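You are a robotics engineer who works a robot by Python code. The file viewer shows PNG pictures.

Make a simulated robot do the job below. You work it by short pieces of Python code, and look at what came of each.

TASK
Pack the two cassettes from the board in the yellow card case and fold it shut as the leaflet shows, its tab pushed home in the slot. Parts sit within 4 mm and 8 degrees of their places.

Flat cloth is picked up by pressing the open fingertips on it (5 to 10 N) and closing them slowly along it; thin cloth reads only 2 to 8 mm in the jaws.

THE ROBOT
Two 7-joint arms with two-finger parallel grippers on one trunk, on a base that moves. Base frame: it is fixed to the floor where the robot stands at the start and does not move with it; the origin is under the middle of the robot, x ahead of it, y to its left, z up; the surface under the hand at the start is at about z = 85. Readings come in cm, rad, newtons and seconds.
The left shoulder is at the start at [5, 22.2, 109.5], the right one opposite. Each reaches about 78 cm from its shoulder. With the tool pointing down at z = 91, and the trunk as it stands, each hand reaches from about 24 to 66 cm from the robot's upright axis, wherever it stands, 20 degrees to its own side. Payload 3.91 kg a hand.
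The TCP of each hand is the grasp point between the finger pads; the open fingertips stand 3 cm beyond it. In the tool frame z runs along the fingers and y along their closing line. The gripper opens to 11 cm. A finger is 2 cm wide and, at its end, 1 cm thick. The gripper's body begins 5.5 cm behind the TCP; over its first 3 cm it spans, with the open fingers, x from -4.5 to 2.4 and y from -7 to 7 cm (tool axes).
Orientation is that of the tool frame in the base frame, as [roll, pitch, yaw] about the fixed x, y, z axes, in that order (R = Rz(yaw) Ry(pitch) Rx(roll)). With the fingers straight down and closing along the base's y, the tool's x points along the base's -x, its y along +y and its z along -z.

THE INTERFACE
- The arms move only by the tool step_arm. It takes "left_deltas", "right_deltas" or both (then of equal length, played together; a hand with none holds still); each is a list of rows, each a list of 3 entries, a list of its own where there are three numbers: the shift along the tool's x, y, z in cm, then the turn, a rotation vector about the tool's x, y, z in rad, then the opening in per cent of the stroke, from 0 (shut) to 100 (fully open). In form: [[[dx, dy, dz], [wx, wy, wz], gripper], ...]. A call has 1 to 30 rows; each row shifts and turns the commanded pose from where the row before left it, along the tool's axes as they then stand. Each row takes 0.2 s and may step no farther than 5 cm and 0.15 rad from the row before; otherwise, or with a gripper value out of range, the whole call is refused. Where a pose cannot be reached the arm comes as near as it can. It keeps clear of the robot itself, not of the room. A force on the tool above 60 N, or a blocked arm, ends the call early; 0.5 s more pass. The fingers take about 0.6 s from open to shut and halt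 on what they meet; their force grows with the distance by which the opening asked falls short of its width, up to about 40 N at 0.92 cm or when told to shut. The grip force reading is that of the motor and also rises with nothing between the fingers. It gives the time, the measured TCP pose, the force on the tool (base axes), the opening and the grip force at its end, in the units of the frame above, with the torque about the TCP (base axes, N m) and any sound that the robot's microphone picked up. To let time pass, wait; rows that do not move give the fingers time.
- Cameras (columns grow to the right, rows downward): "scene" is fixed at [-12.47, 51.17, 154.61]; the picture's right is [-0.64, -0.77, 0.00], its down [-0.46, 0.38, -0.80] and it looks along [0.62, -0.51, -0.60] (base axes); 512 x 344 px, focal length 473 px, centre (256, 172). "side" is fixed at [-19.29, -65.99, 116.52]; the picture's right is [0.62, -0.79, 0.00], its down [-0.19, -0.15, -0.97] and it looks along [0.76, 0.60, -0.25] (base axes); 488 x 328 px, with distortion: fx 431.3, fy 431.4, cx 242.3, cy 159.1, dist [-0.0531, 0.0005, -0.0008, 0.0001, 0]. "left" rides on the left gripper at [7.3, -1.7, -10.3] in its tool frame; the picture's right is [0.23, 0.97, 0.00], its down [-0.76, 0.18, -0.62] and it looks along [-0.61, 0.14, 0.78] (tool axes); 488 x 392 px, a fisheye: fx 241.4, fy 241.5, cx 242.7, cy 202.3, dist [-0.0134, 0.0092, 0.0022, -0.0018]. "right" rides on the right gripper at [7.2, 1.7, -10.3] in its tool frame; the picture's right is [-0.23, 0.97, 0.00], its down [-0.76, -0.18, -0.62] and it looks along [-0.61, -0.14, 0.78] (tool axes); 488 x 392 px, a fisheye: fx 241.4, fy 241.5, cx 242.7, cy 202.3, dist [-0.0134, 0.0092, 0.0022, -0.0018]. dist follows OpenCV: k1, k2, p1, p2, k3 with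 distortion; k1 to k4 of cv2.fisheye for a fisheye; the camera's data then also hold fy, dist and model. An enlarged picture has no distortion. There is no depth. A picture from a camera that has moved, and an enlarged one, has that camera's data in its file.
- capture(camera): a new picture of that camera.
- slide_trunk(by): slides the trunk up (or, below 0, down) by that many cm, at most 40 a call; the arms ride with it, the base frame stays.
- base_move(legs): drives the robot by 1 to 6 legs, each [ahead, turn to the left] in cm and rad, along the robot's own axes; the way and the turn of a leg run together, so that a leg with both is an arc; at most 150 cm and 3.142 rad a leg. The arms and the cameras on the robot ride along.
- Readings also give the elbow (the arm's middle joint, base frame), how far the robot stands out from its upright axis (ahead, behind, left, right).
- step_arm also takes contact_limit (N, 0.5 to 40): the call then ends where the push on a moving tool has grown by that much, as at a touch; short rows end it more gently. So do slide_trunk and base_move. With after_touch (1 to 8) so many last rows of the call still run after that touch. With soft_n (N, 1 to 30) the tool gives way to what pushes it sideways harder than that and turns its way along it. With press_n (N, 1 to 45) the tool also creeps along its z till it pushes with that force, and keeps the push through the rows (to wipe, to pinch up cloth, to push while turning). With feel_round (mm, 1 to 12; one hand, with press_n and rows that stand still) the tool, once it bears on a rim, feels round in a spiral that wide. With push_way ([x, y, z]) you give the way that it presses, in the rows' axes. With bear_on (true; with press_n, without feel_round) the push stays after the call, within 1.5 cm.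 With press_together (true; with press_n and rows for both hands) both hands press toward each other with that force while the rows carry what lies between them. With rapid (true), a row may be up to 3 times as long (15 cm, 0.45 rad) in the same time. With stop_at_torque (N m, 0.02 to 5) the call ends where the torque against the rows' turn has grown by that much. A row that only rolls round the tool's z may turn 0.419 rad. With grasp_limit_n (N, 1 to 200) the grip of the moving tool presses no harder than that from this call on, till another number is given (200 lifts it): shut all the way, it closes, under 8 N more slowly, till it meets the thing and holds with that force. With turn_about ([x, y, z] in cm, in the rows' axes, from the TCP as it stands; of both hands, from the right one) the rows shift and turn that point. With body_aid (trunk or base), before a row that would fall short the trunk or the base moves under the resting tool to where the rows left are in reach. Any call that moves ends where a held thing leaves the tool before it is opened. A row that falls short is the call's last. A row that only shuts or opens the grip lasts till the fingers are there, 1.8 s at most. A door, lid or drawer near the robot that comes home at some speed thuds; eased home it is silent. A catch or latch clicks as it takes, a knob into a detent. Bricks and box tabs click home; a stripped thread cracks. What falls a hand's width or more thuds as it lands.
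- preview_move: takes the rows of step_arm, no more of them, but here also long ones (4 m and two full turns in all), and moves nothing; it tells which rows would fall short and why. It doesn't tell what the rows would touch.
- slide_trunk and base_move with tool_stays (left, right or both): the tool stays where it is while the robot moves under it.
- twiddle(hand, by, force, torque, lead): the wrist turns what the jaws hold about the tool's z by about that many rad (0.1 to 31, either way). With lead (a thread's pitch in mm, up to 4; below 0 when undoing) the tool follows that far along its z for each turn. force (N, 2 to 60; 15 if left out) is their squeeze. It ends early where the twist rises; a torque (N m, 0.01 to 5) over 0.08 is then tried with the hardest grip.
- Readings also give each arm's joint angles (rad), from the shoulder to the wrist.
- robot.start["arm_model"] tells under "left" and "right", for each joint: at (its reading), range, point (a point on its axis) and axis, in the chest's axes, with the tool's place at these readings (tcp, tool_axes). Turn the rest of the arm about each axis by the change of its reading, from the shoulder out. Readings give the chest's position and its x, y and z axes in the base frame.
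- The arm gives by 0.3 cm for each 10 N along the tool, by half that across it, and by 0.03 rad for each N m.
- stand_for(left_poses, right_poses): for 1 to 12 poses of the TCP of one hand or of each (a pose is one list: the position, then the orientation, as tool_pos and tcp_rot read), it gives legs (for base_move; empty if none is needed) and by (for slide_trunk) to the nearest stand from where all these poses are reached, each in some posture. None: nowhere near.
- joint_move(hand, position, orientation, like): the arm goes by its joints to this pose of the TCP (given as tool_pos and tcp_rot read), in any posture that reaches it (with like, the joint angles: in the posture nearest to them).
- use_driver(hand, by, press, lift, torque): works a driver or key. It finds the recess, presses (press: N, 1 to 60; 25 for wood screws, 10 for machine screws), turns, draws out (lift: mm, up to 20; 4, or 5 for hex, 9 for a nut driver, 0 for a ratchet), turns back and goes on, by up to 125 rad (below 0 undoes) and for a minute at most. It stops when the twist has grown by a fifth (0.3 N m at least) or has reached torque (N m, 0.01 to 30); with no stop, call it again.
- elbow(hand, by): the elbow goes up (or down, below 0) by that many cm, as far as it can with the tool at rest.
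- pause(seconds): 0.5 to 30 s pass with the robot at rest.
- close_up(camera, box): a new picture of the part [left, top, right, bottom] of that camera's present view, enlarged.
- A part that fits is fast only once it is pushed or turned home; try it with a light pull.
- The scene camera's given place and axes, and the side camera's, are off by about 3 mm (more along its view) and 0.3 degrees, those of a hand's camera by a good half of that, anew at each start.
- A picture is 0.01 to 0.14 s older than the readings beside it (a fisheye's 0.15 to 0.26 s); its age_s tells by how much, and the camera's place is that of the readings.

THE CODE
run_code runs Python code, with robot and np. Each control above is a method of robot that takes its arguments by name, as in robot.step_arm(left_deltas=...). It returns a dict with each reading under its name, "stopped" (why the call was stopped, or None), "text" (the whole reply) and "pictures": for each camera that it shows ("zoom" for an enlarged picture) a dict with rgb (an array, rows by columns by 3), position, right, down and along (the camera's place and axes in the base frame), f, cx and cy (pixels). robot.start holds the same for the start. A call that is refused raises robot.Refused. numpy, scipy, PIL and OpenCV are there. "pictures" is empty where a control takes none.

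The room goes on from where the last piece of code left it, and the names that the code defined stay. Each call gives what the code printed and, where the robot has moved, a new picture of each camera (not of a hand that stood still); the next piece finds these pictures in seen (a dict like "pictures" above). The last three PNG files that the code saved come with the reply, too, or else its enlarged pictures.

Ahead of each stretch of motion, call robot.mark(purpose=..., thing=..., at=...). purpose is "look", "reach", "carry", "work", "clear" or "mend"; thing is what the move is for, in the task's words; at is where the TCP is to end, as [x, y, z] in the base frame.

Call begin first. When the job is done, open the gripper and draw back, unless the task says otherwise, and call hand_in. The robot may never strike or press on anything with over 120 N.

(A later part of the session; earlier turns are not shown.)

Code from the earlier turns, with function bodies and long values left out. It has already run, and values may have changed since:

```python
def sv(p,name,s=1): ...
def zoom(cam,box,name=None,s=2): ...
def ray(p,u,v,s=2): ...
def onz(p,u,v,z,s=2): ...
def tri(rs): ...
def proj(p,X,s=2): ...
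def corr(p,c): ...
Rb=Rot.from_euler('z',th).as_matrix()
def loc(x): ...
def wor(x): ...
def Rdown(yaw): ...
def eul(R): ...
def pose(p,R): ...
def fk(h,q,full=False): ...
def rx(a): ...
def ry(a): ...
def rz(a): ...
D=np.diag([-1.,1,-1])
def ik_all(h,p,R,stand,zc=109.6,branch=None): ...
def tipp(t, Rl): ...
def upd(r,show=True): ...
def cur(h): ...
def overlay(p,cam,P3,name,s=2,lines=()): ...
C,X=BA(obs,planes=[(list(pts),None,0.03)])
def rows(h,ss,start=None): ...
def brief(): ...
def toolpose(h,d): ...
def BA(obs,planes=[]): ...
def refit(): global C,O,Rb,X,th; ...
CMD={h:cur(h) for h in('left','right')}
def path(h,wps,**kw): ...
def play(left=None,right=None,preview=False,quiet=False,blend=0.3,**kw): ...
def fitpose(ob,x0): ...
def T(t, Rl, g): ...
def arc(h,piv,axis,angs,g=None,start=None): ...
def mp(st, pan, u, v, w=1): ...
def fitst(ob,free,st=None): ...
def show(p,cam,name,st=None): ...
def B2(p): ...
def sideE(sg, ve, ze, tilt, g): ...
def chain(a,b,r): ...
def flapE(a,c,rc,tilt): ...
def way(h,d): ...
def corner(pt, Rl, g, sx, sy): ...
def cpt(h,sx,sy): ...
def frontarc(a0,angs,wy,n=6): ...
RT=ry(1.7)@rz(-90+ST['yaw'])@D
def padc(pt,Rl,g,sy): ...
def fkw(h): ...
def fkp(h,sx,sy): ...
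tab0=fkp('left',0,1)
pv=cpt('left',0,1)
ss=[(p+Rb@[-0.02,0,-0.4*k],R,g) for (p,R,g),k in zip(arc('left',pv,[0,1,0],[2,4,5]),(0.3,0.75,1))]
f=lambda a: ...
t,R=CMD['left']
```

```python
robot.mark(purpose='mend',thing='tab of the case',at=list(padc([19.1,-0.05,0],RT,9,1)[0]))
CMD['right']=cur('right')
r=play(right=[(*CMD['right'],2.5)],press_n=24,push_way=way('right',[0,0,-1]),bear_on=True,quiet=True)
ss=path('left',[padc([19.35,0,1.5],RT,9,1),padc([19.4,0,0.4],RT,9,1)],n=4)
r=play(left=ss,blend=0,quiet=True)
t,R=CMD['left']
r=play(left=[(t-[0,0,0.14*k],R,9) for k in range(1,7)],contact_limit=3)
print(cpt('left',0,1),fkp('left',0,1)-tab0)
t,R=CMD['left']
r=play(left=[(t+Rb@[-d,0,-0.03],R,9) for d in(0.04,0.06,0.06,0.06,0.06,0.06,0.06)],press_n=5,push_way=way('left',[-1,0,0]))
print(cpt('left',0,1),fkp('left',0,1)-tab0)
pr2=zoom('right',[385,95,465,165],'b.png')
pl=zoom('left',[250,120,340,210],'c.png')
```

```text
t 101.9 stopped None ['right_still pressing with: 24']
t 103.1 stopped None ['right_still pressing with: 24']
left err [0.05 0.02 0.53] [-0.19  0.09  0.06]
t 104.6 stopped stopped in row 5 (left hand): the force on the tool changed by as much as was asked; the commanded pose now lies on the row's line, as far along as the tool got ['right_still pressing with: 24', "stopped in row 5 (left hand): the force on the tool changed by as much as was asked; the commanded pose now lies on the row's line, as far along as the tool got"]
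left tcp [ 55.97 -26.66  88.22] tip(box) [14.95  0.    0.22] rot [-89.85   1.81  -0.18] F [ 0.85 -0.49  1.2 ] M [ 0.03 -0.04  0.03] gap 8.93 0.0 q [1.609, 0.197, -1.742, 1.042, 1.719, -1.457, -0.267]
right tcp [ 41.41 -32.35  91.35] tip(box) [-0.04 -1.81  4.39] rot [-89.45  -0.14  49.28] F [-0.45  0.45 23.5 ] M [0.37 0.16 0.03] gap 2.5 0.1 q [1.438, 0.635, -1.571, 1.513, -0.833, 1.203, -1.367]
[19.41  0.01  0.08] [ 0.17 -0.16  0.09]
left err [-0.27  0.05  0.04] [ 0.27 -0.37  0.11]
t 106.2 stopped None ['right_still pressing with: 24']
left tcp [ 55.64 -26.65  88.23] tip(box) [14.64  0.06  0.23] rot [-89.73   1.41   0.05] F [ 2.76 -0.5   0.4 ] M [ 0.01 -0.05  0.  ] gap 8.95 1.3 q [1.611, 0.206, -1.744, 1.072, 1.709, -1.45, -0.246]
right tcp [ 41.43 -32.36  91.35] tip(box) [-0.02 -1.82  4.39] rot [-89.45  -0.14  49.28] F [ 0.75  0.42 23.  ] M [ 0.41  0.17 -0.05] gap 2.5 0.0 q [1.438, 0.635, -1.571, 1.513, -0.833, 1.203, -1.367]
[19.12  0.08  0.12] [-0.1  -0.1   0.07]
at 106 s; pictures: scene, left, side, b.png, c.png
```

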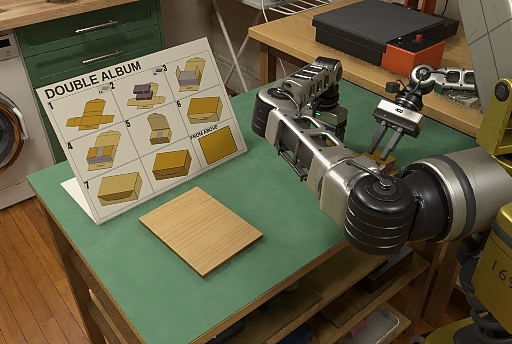

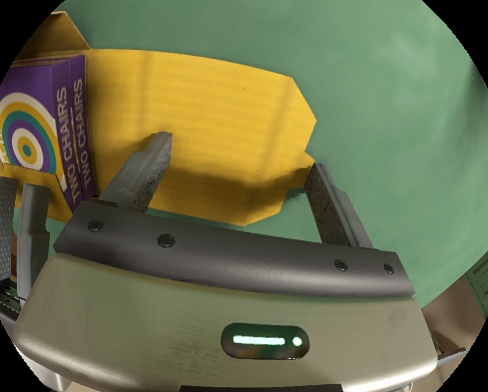

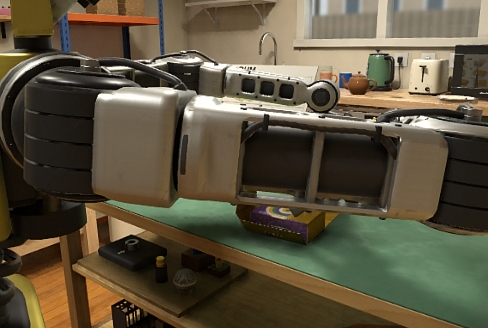

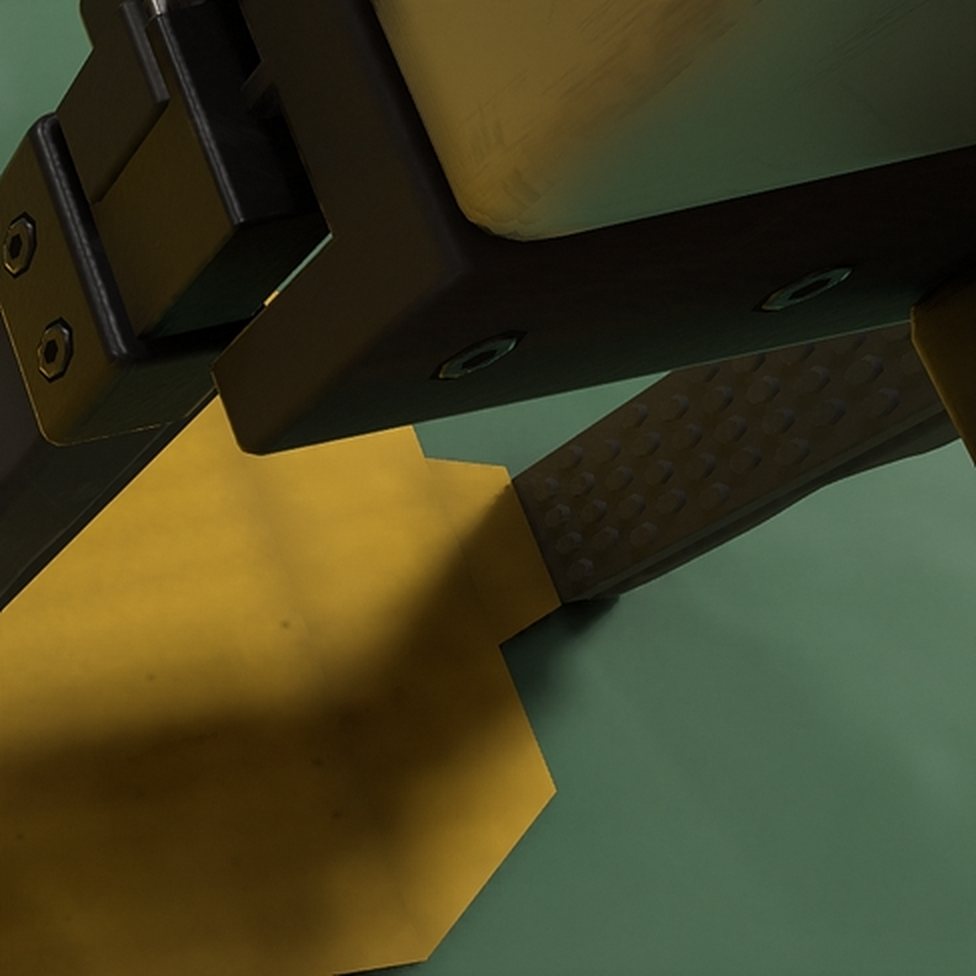

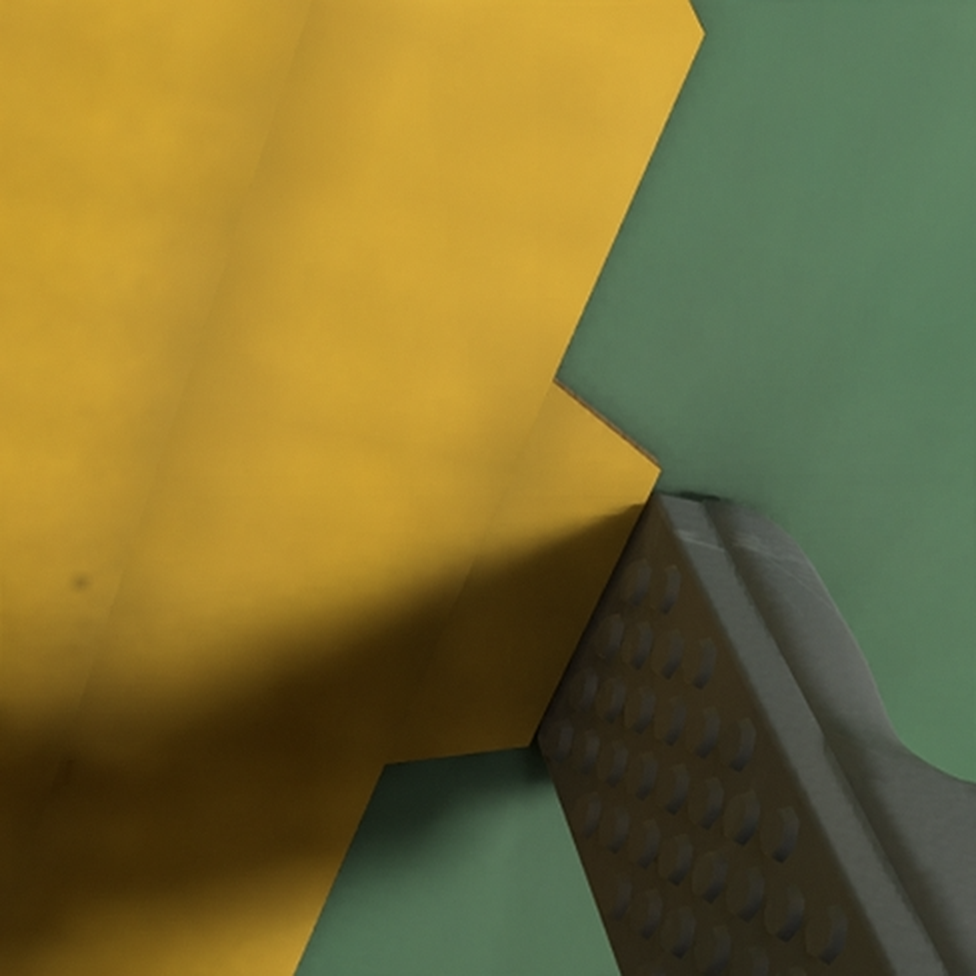

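```python
tab0=fkp('left',0,1)
t,R=CMD['left']
robot.mark(purpose='work',thing='lid and tab of the case',at=list(t+Rb@(f(8.5)-f(0))))
r=play(left=[(t+Rb@(f(a)-f(0)),R,9) for a in(0,0,0.5,1.5,3,4.5,6,7.5,8.5,8.5)],press_n=5,push_way=way('left',[-1,0,-0.08])); print(cpt('left',0,1),fkp('left',0,1)-tab0)
pr2=zoom('right',[300,60,488,220],'a.png')
pl=zoom('left',[70,35,340,235],'b.png')
pl2=zoom('left',[250,120,340,210],'c.png')
```

```text
left err [-0.67 -0.06 -0.05] [-0.13  0.16  0.  ]
t 108.6 stopped None ['right_still pressing with: 24']
left tcp [ 54.81 -26.8   90.43] tip(box) [13.79 -0.01  2.43] rot [-89.73   1.58  -0.06] F [-0.24  0.53  0.2 ] M [0.   0.01 0.01] gap 8.91 0.1 q [1.644, 0.218, -1.717, 1.114, 1.724, -1.492, -0.216]
right tcp [ 41.42 -32.37  91.35] tip(box) [-0.03 -1.83  4.39] rot [-89.45  -0.14  49.28] F [-0.44 -0.35 22.3 ] M [0.37 0.14 0.02] gap 2.5 0.1 q [1.438, 0.635, -1.573, 1.513, -0.834, 1.203, -1.367]
[18.24  0.01  2.31] [-0.92 -0.01  2.18]
at 109 s; pictures: scene, left, side, a.png, b.png, c.png
```

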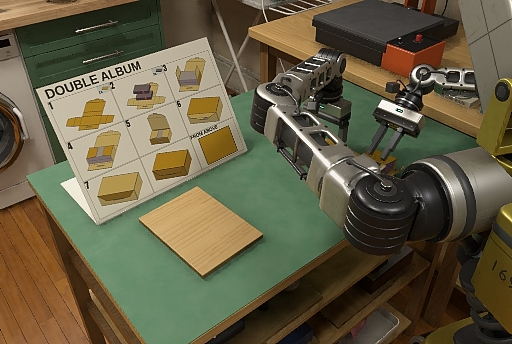

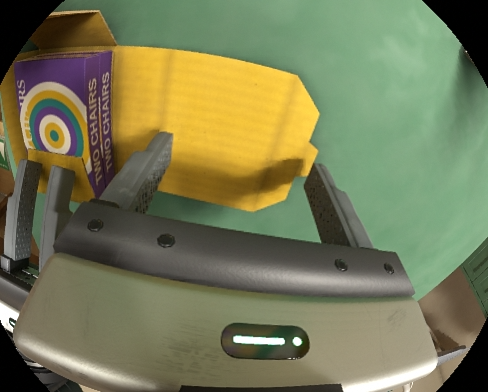

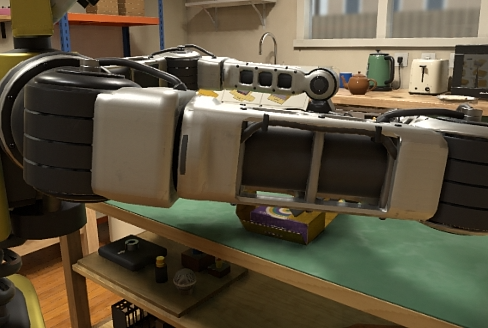

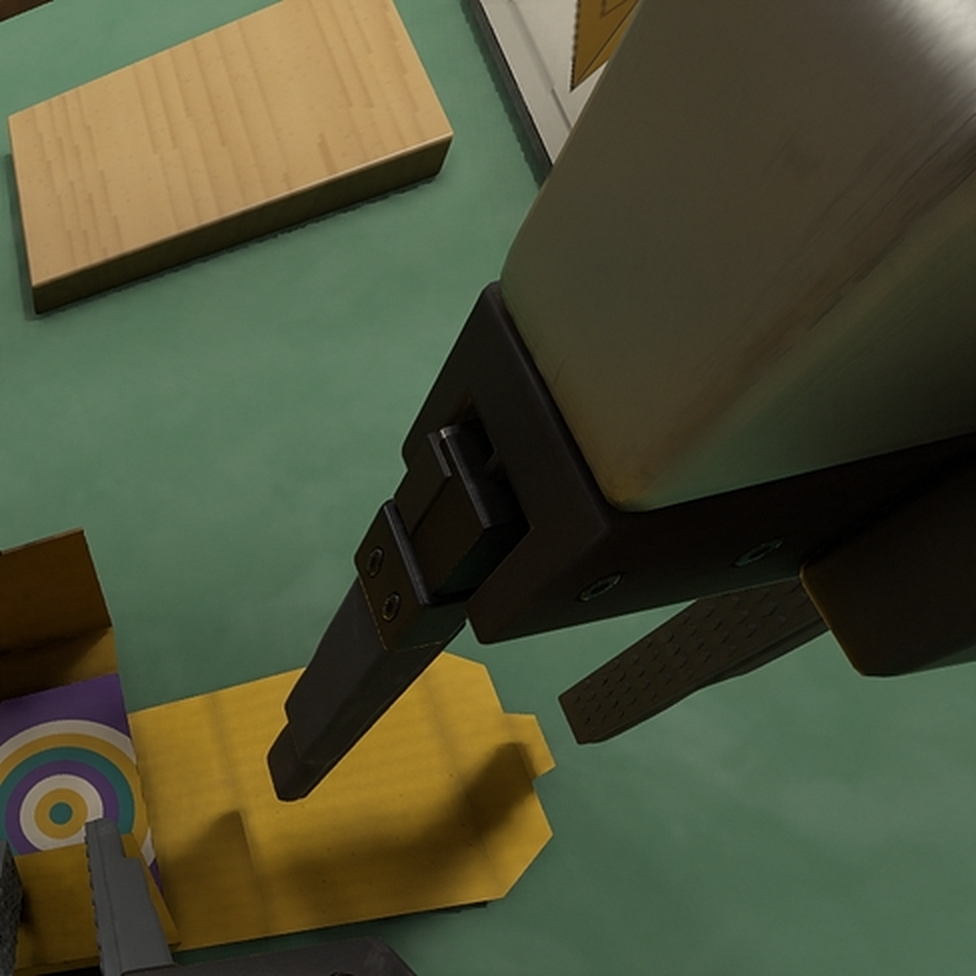

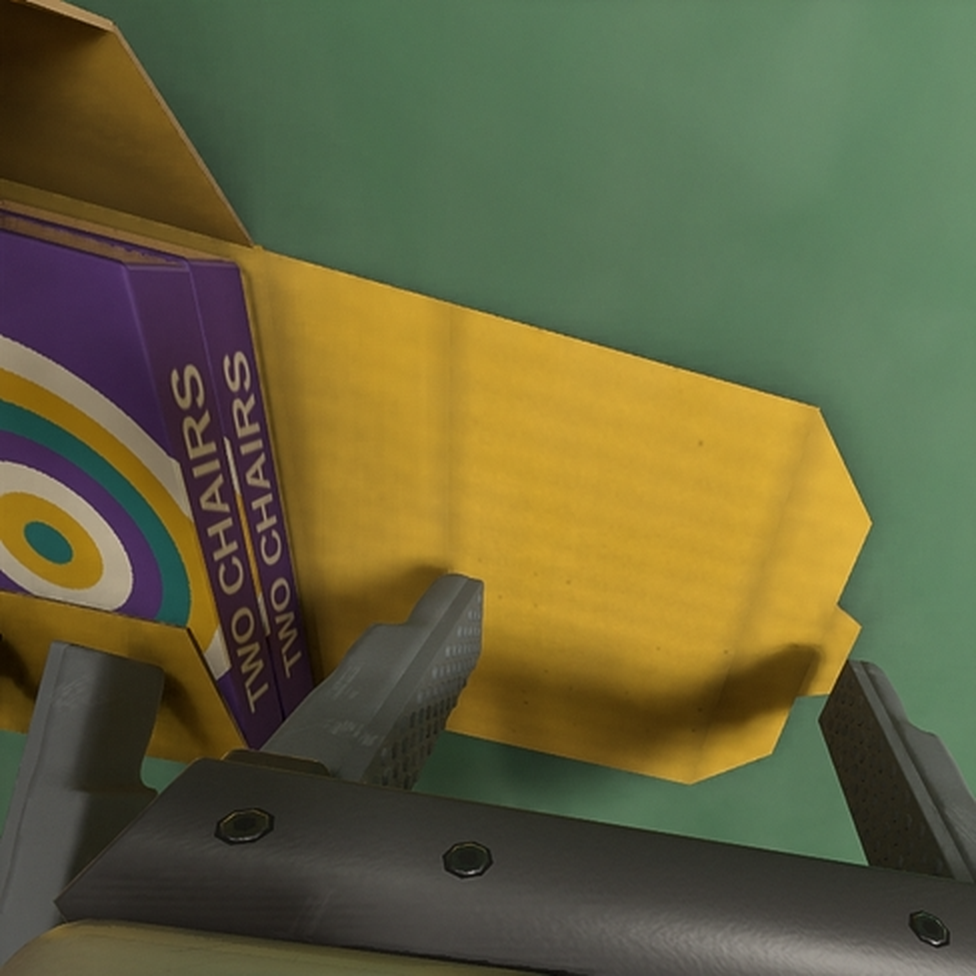

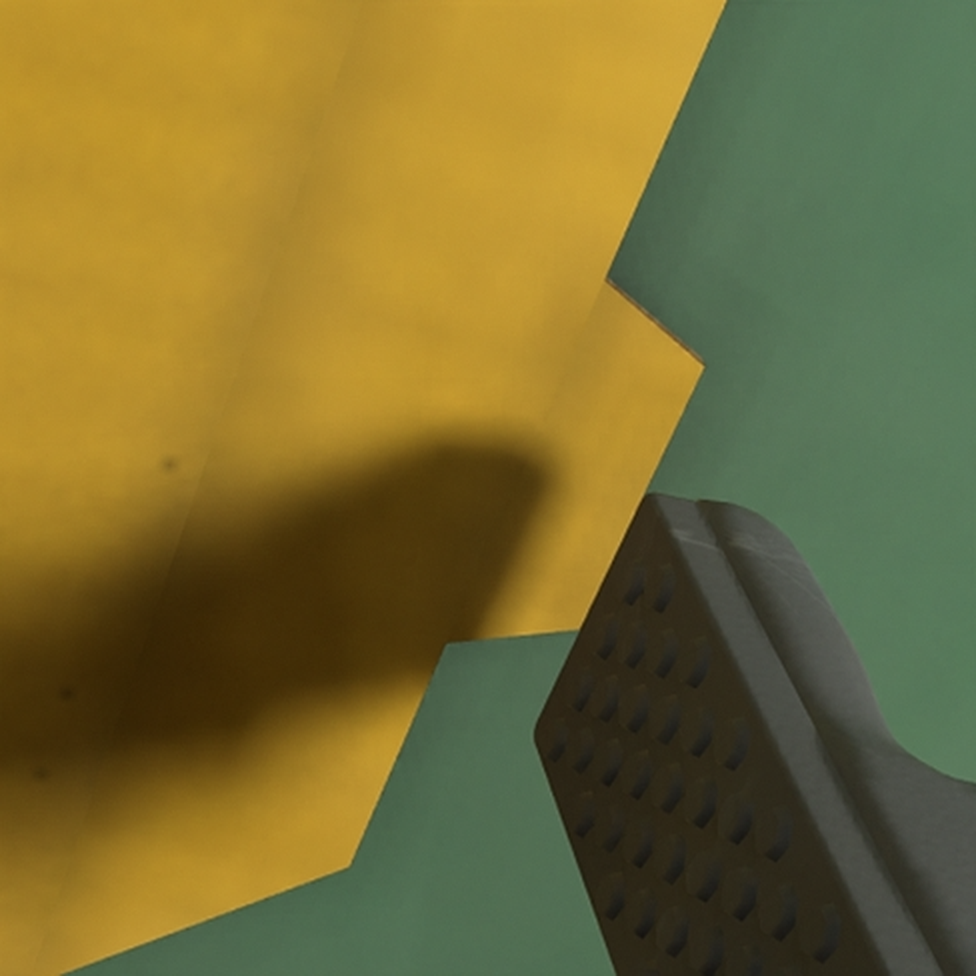

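```python
qr=corr(pr2,C['right']); ql=corr(pl,C['left'])
for n_,a,b in [('tabL',(535,715),(860,627)),('lipL',(485,665),(872,523)),('lipR',(553,834),(772,753)),('lidR',(503,899),(692,785))]:
    x,e=tri([ray(qr,*a),ray(ql,*b)]); print(n_,loc(x),e)
upd(robot.pause(seconds=0.5),False)
pr2=zoom('right',[300,60,488,220],'a.png')
pl=zoom('left',[70,35,340,235],'b.png')
pl2=zoom('left',[250,120,340,210],'c.png')
```

```text
tabL [18.89  1.31  0.79] [0.08, 0.08]
lipL [18.01  3.91  0.75] [0.07, 0.07]
lipR [18.07 -3.44  0.63] [0.06, 0.06]
lidR [15.96 -5.52  0.42] [0.03, 0.03]
at 109 s; pictures: scene, side, a.png, b.png, c.png
```

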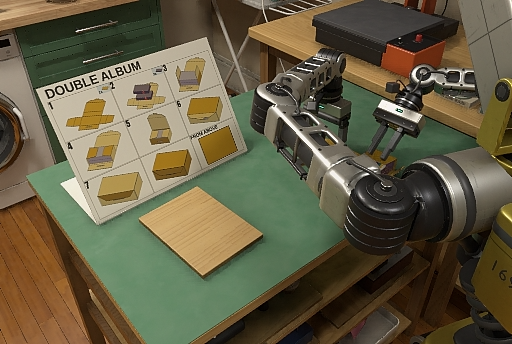

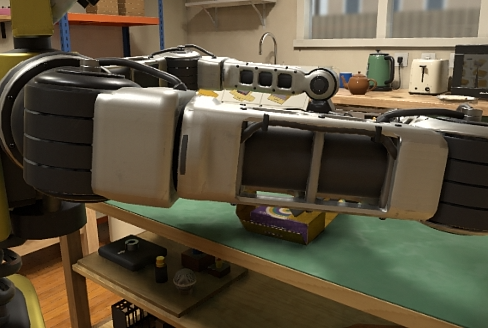

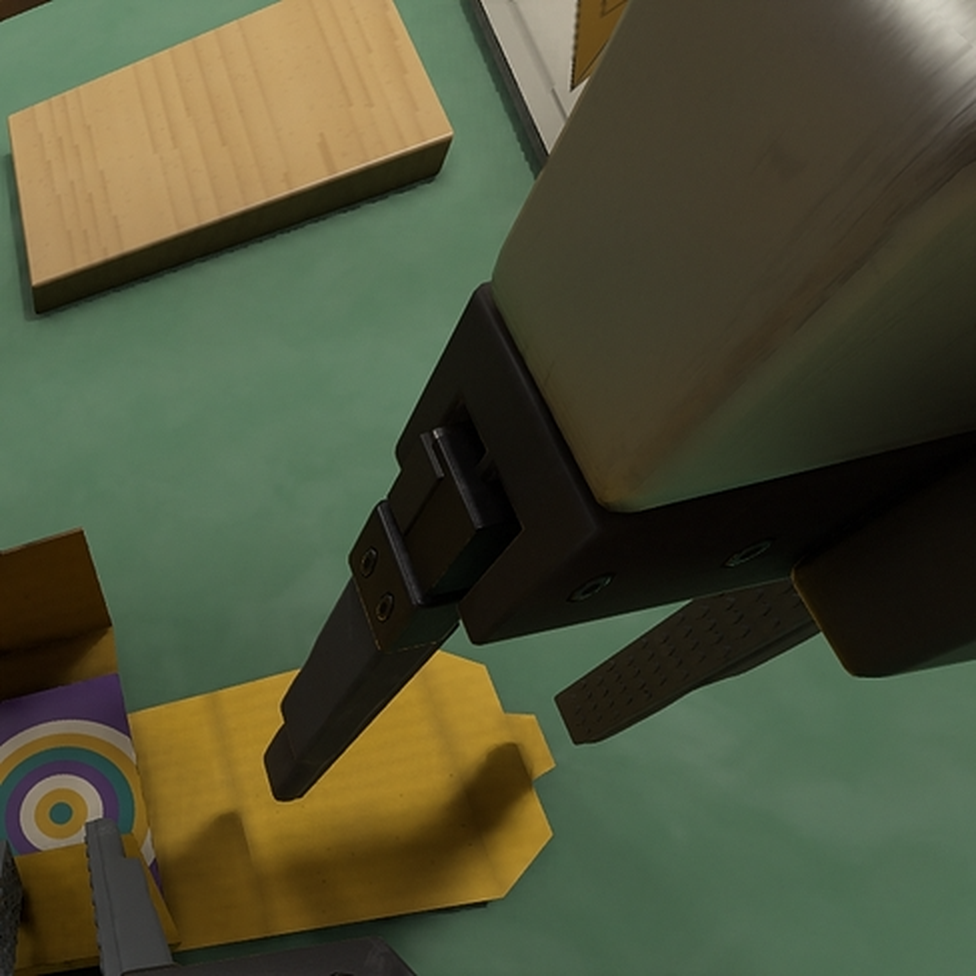

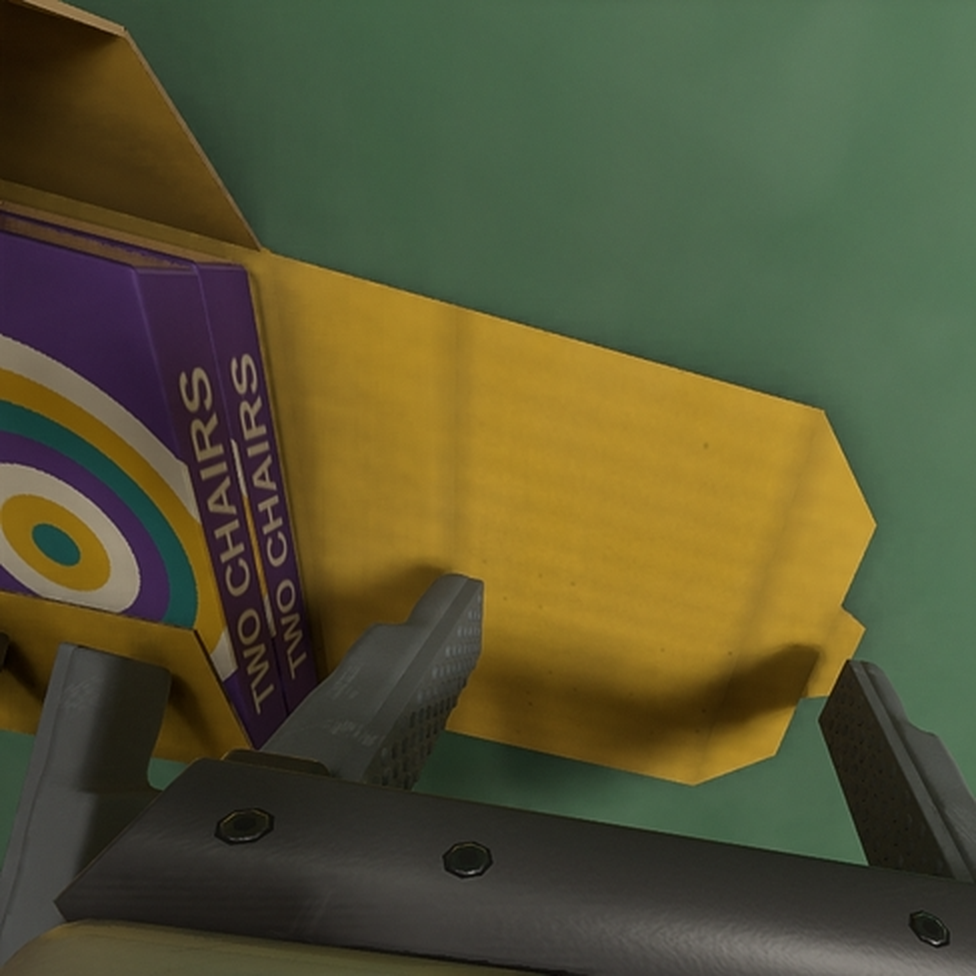

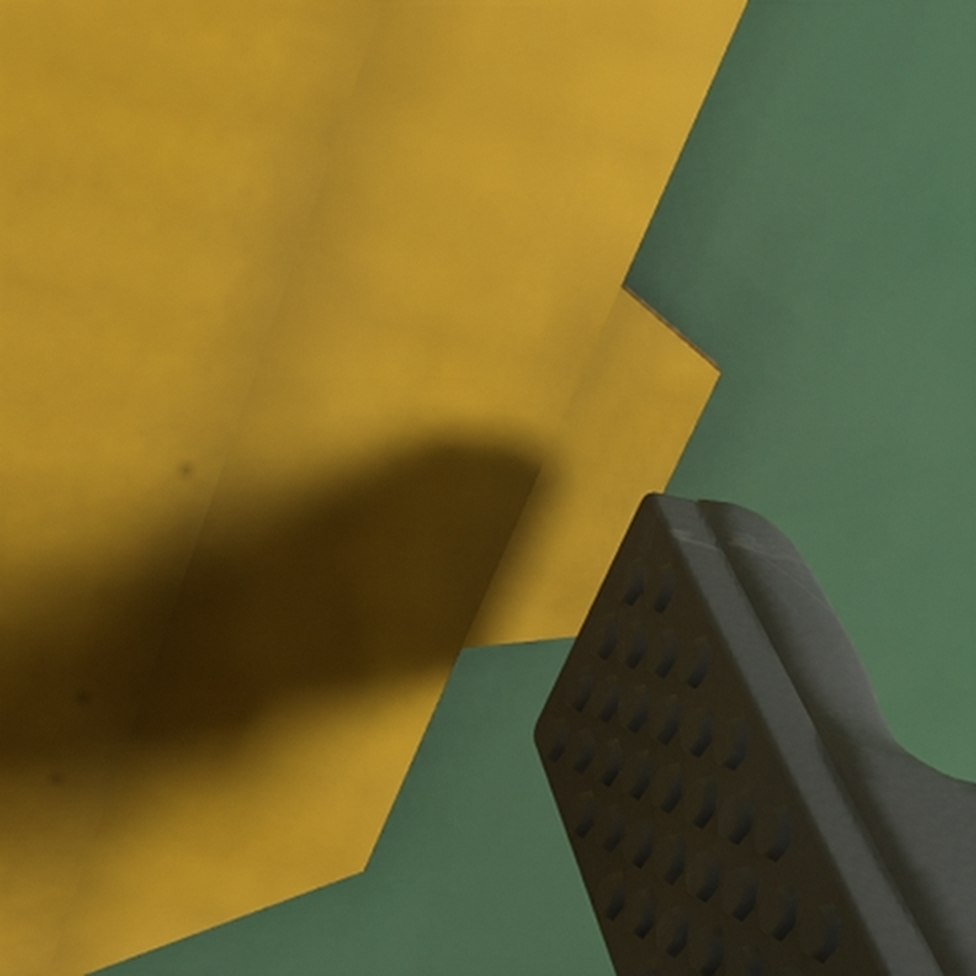

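```python
def Rt(tau,lt=20): return ry(tau)@rx(-lt)@rz(-90)@D
ss=path('left',[corner([19.45,0.7,2.1],Rt(15,18),1.9,1,1),corner([19.4,0.75,1.6],Rt(17),1.9,1,1),corner([19.38,0.75,0.9],Rt(17),1.9,1,1)],n=8)
ss=ss[:-2]+[corner([19.4,0.75,z],Rt(17),1.9,1,1) for z in(1.6,1.15,1.0,1.0)]
if play(left=ss,preview=True):
    robot.mark(purpose='reach',thing='tab of the case',at=list(ss[-1][0]))
    r=play(left=ss,blend=0); print(cpt('left',1,1),fkp('left',1,1))
    pr2=zoom('right',[370,90,460,175],'a.png')
    pl2=zoom('left',[195,100,305,200],'b.png')
```

```text
every row is in reach
left err [-0.01 -0.   -0.08] [0.28 0.12 0.02]
t 111.6 stopped None ['right_still pressing with: 24']
left tcp [ 60.22 -25.37  89.22] tip(box) [18.58 -0.18  1.52] rot [-83.98  16.02 -20.56] F [-0.59  1.07 -0.8 ] M [-0.   -0.01  0.01] gap 1.9 0.0 q [1.482, 0.298, -1.499, 0.808, 1.913, -1.422, -0.579]
right tcp [ 41.42 -32.37  91.35] tip(box) [-0.03 -1.83  4.39] rot [-89.45  -0.14  49.28] F [ 0.13  0.29 23.7 ] M [0.39 0.16 0.02] gap 2.5 0.1 q [1.438, 0.635, -1.573, 1.513, -0.834, 1.203, -1.367]
[19.39  0.77  0.92] [19.4  0.7  0.8]
at 112 s; pictures: scene, left, side, a.png, b.png
```

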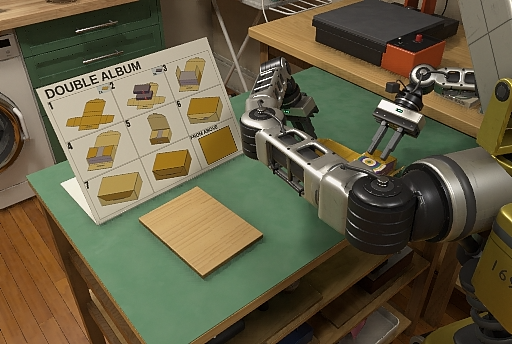

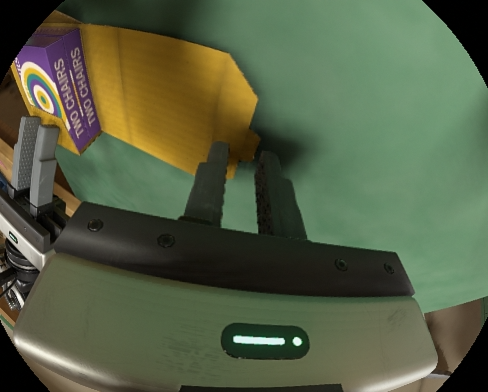

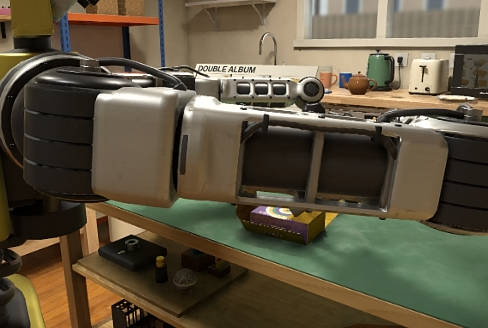

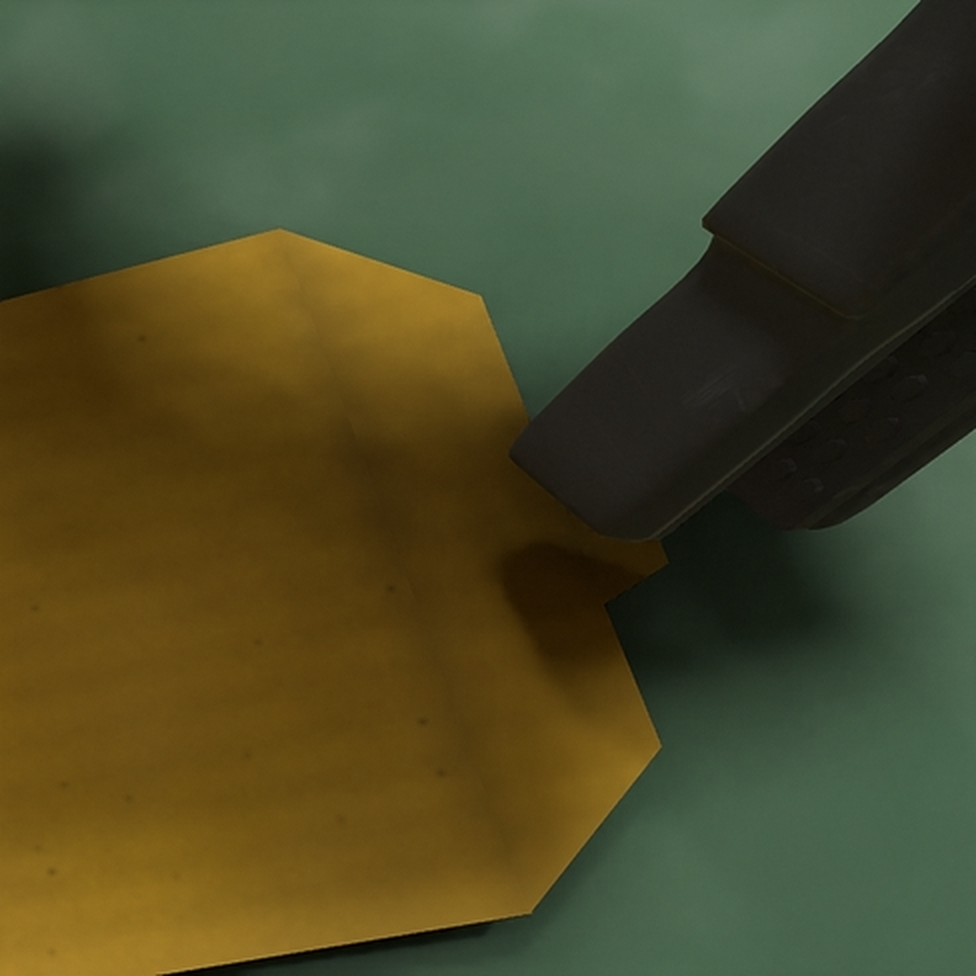

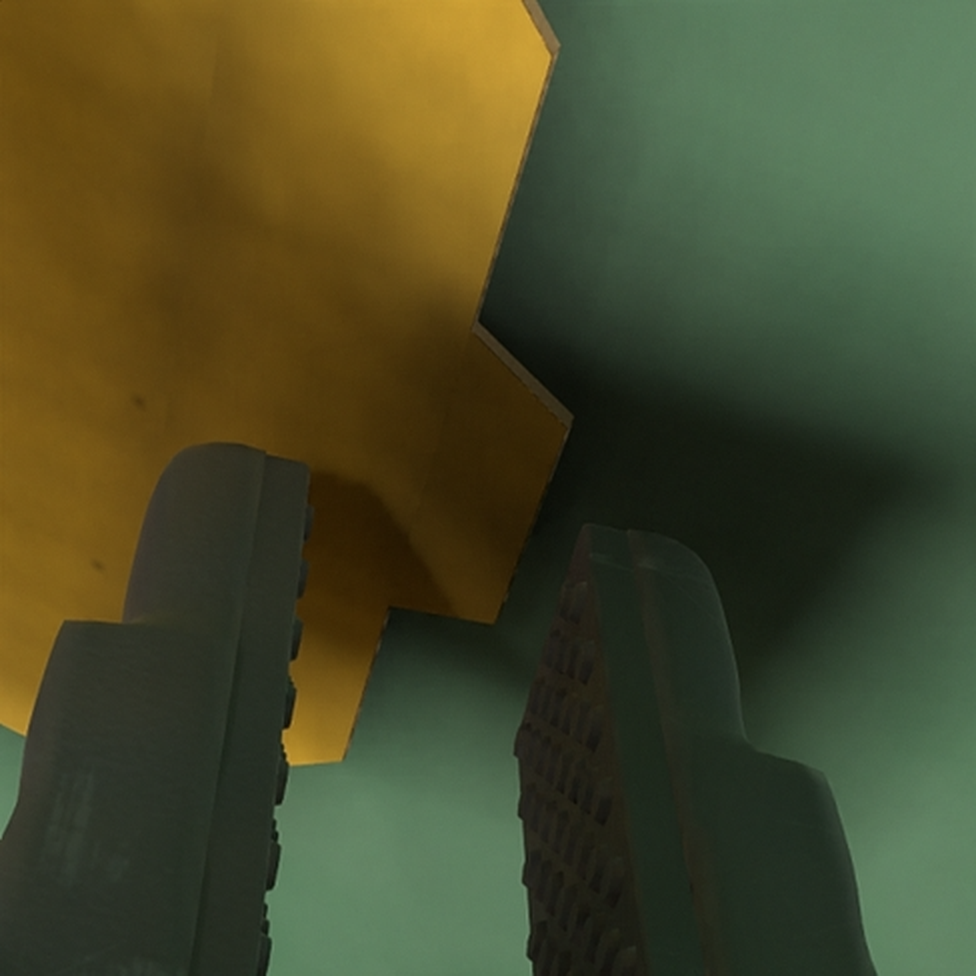

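```python
qr=corr(pr2,C['right']); ql=corr(pl2,C['left'])
for n_,a,b in [('lipL',(482,296),(552,54)),('lipR',(661,745),(343,761)),('tabR',(668,562),(495,625)),('tabR0',(605,604),(388,607)),('spot',(390,589),(97,566)),('spot2',(142,338),None)][:5]:
    x,e=tri([ray(qr,*a),ray(ql,*b)]); print(n_,loc(x),e)
p_,R_=cur('left'); print(proj(ql,p_+R_@[1,0.95,3]),proj(ql,p_+R_@[1,-0.95,3]),proj(qr,p_+R_@[1,-1.95,3]),proj(qr,p_+R_@[-1,-0.95,3]))
```

```text
lipL [18.1   3.92  0.68] [0.05, 0.05]
lipR [18.12 -3.45  0.6 ] [0.04, 0.04]
tabR [19.01 -0.86  0.69] [0.03, 0.03]
tabR0 [18.11 -1.27  0.62] [0.04, 0.04]
spot [15.51 -0.92  1.39] [0.47, 0.47]
[[586.68 527.66]] [[335.33 473.98]] [[500.05 454.32]] [[670.15 541.68]]
at 112 s; pictures: none, as the robot has not moved
```

```python
t,R=CMD['left']
r=play(left=[(t+Rb@[-0.03*k,0,-0.125*k],R,1.9) for k in range(1,8)],contact_limit=2)
tb=fkp('left',1,1); print(cpt('left',1,1),tb)
t,R=CMD['left']
r=play(left=[(t+Rb@[-d,0,0.0],R,1.9) for d in(0.08,0.16,0.2,0.2,0.2,0.2)],press_n=4,push_way=way('left',[-1,0,0]))
print(cpt('left',1,1),fkp('left',1,1)-tb)
pr2=zoom('right',[370,90,460,175],'a.png')
pl2=zoom('left',[195,100,305,200],'b.png')
```

```text
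left err [ 0.03 -0.    0.14] [-0.09  0.2  -0.04]
t 113.5 stopped stopped in row 7 (left hand): the force on the tool changed by as much as was asked; the commanded pose now lies on the row's line, as far along as the tool got ['right_still pressing with: 24', "stopped in row 7 (left hand): the force on the tool changed by as much as was asked; the commanded pose now lies on the row's line, as far along as the tool got"]
left tcp [ 60.05 -25.39  88.57] tip(box) [18.4  -0.19  0.88] rot [-83.99  16.16 -20.92] F [0.65 0.43 0.6 ] M [-0.02  0.   -0.01] gap 1.9 0.1 q [1.466, 0.302, -1.494, 0.815, 1.911, -1.41, -0.583]
right tcp [ 41.42 -32.38  91.35] tip(box) [-0.03 -1.84  4.39] rot [-89.45  -0.14  49.28] F [-0.13 -0.29 22.8 ] M [0.4  0.15 0.01] gap 2.5 0.0 q [1.438, 0.635, -1.573, 1.513, -0.834, 1.203, -1.367]
[19.21  0.74  0.27] [19.19  0.66  0.12]
left err [-0.25 -0.05  0.03] [-0.11 -0.3   0.27]
t 114.9 stopped None ['right_still pressing with: 24']
left tcp [ 59.61 -25.49  88.6 ] tip(box) [17.97 -0.26  0.91] rot [-83.84  15.79 -21.1 ] F [ 2.13 -0.73  0.9 ] M [-0.04 -0.04  0.03] gap 1.97 1.0 q [1.466, 0.325, -1.494, 0.867, 1.904, -1.395, -0.552]
right tcp [ 41.43 -32.37  91.35] tip(box) [-0.02 -1.83  4.39] rot [-89.45  -0.14  49.28] F [-0.27  0.33 23.  ] M [ 0.39  0.12 -0.02] gap 2.5 0.0 q [1.438, 0.635, -1.571, 1.513, -0.833, 1.203, -1.367]
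[18.81  0.68  0.29] [-0.33  0.09  0.11]
at 115 s; pictures: scene, left, side, a.png, b.png
```

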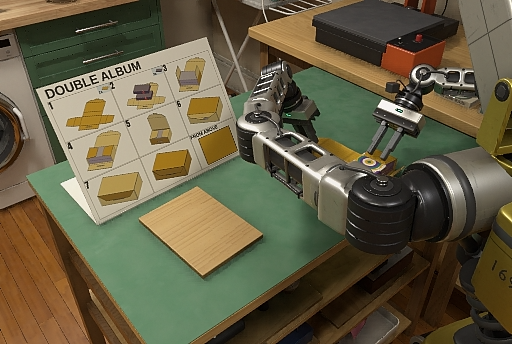

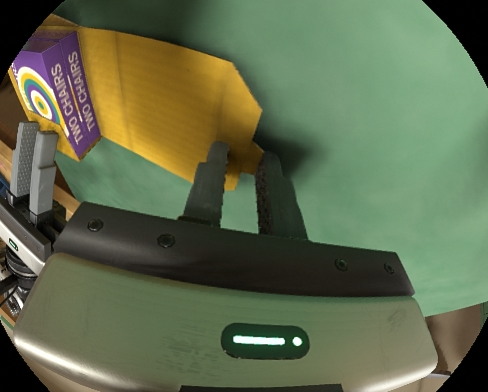

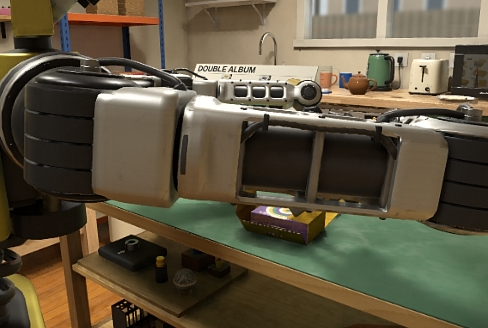

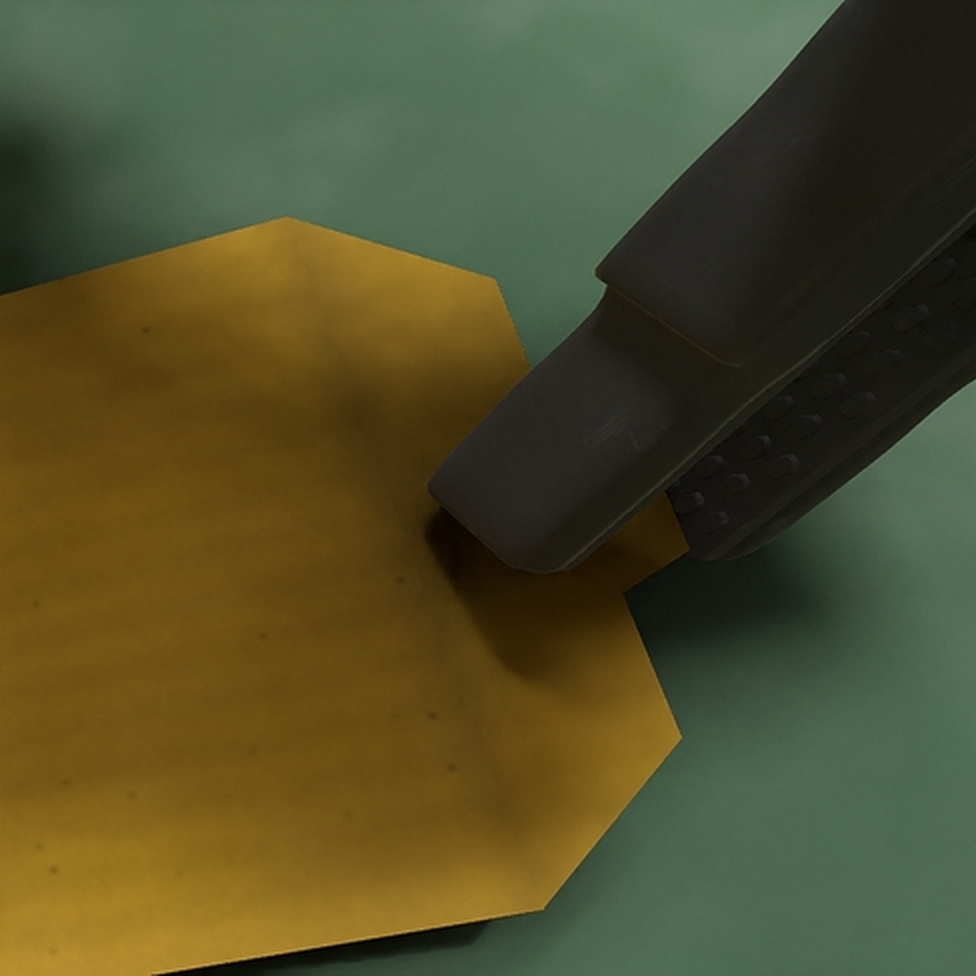

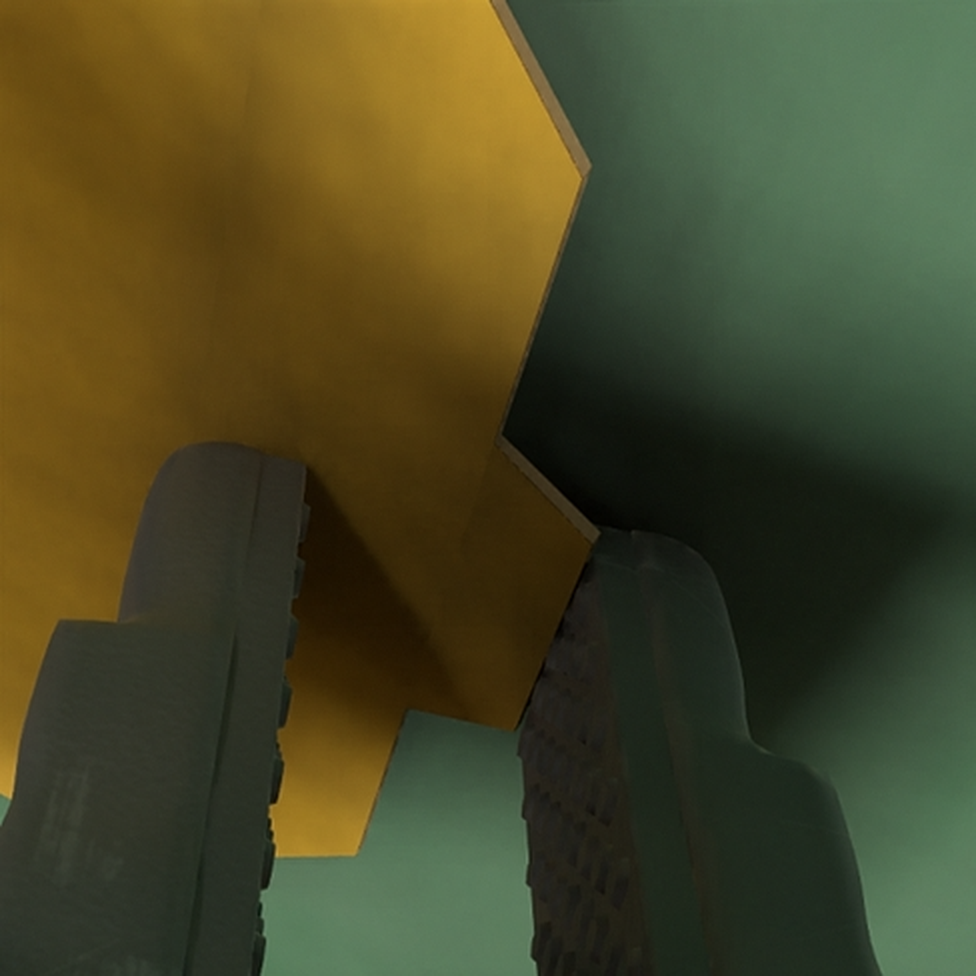

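```python
qr=corr(pr2,C['right']); ql=corr(pl2,C['left'])
for n_,a,b in [('lipL',(497,280),(582,177)),('lipR',(682,737),(358,854)),('tabR',(690,551),(513,729)),('tabR0',(624,594),(406,711))]:
    x,e=tri([ray(qr,*a),ray(ql,*b)]); print(n_,loc(x),e)
print(cpt('left',1,-1),cpt('left',1,1),loc(onz(qr,288,217,85.6)),loc(onz(qr,544,909,85.6)))
```

```text
lipL [18.07  3.93  0.99] [0.07, 0.07]
lipR [18.11 -3.44  0.89] [0.06, 0.06]
tabR [18.97 -0.86  1.  ] [0.07, 0.07]
tabR0 [18.1  -1.28  0.93] [0.06, 0.06]
[16.92  0.68  0.86] [18.81  0.68  0.29] [16.12  6.08  0.6 ] [16.08 -5.47  0.6 ]
at 115 s; pictures: none, as the robot has not moved
```

```python
t,R=CMD['left']
robot.mark(purpose='work',thing='tab of the case',at=list(t))
r=play(left=[(t,R,1.25)]*2,grasp_limit_n=5,blend=0)
print(cpt('left',1,-1),cpt('left',1,1))
pr2=zoom('right',[370,90,460,175],'a.png')
pl2=zoom('left',[195,100,305,200],'b.png')
```

```text
left err [-0.04  0.07 -0.07] [ 0.19  0.21 -0.4 ]
t 116.0 stopped None ['right_still pressing with: 24']
left tcp [ 59.56 -25.43  88.53] tip(box) [17.91 -0.18  0.84] rot [-84.16  16.11 -20.8 ] F [2.09 0.68 0.  ] M [-0.   -0.02  0.  ] gap 1.16 0.1 q [1.464, 0.319, -1.494, 0.862, 1.902, -1.4, -0.557]
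right tcp [ 41.43 -32.36  91.35] tip(box) [-0.02 -1.82  4.39] rot [-89.45  -0.14  49.28] F [ 0.66  2.34 21.7 ] M [0.37 0.12 0.02] gap 2.5 0.1 q [1.438, 0.635, -1.573, 1.513, -0.834, 1.203, -1.367]
[17.26  0.77  0.68] [18.37  0.76  0.34]
at 116 s; pictures: scene, left, side, a.png, b.png
```

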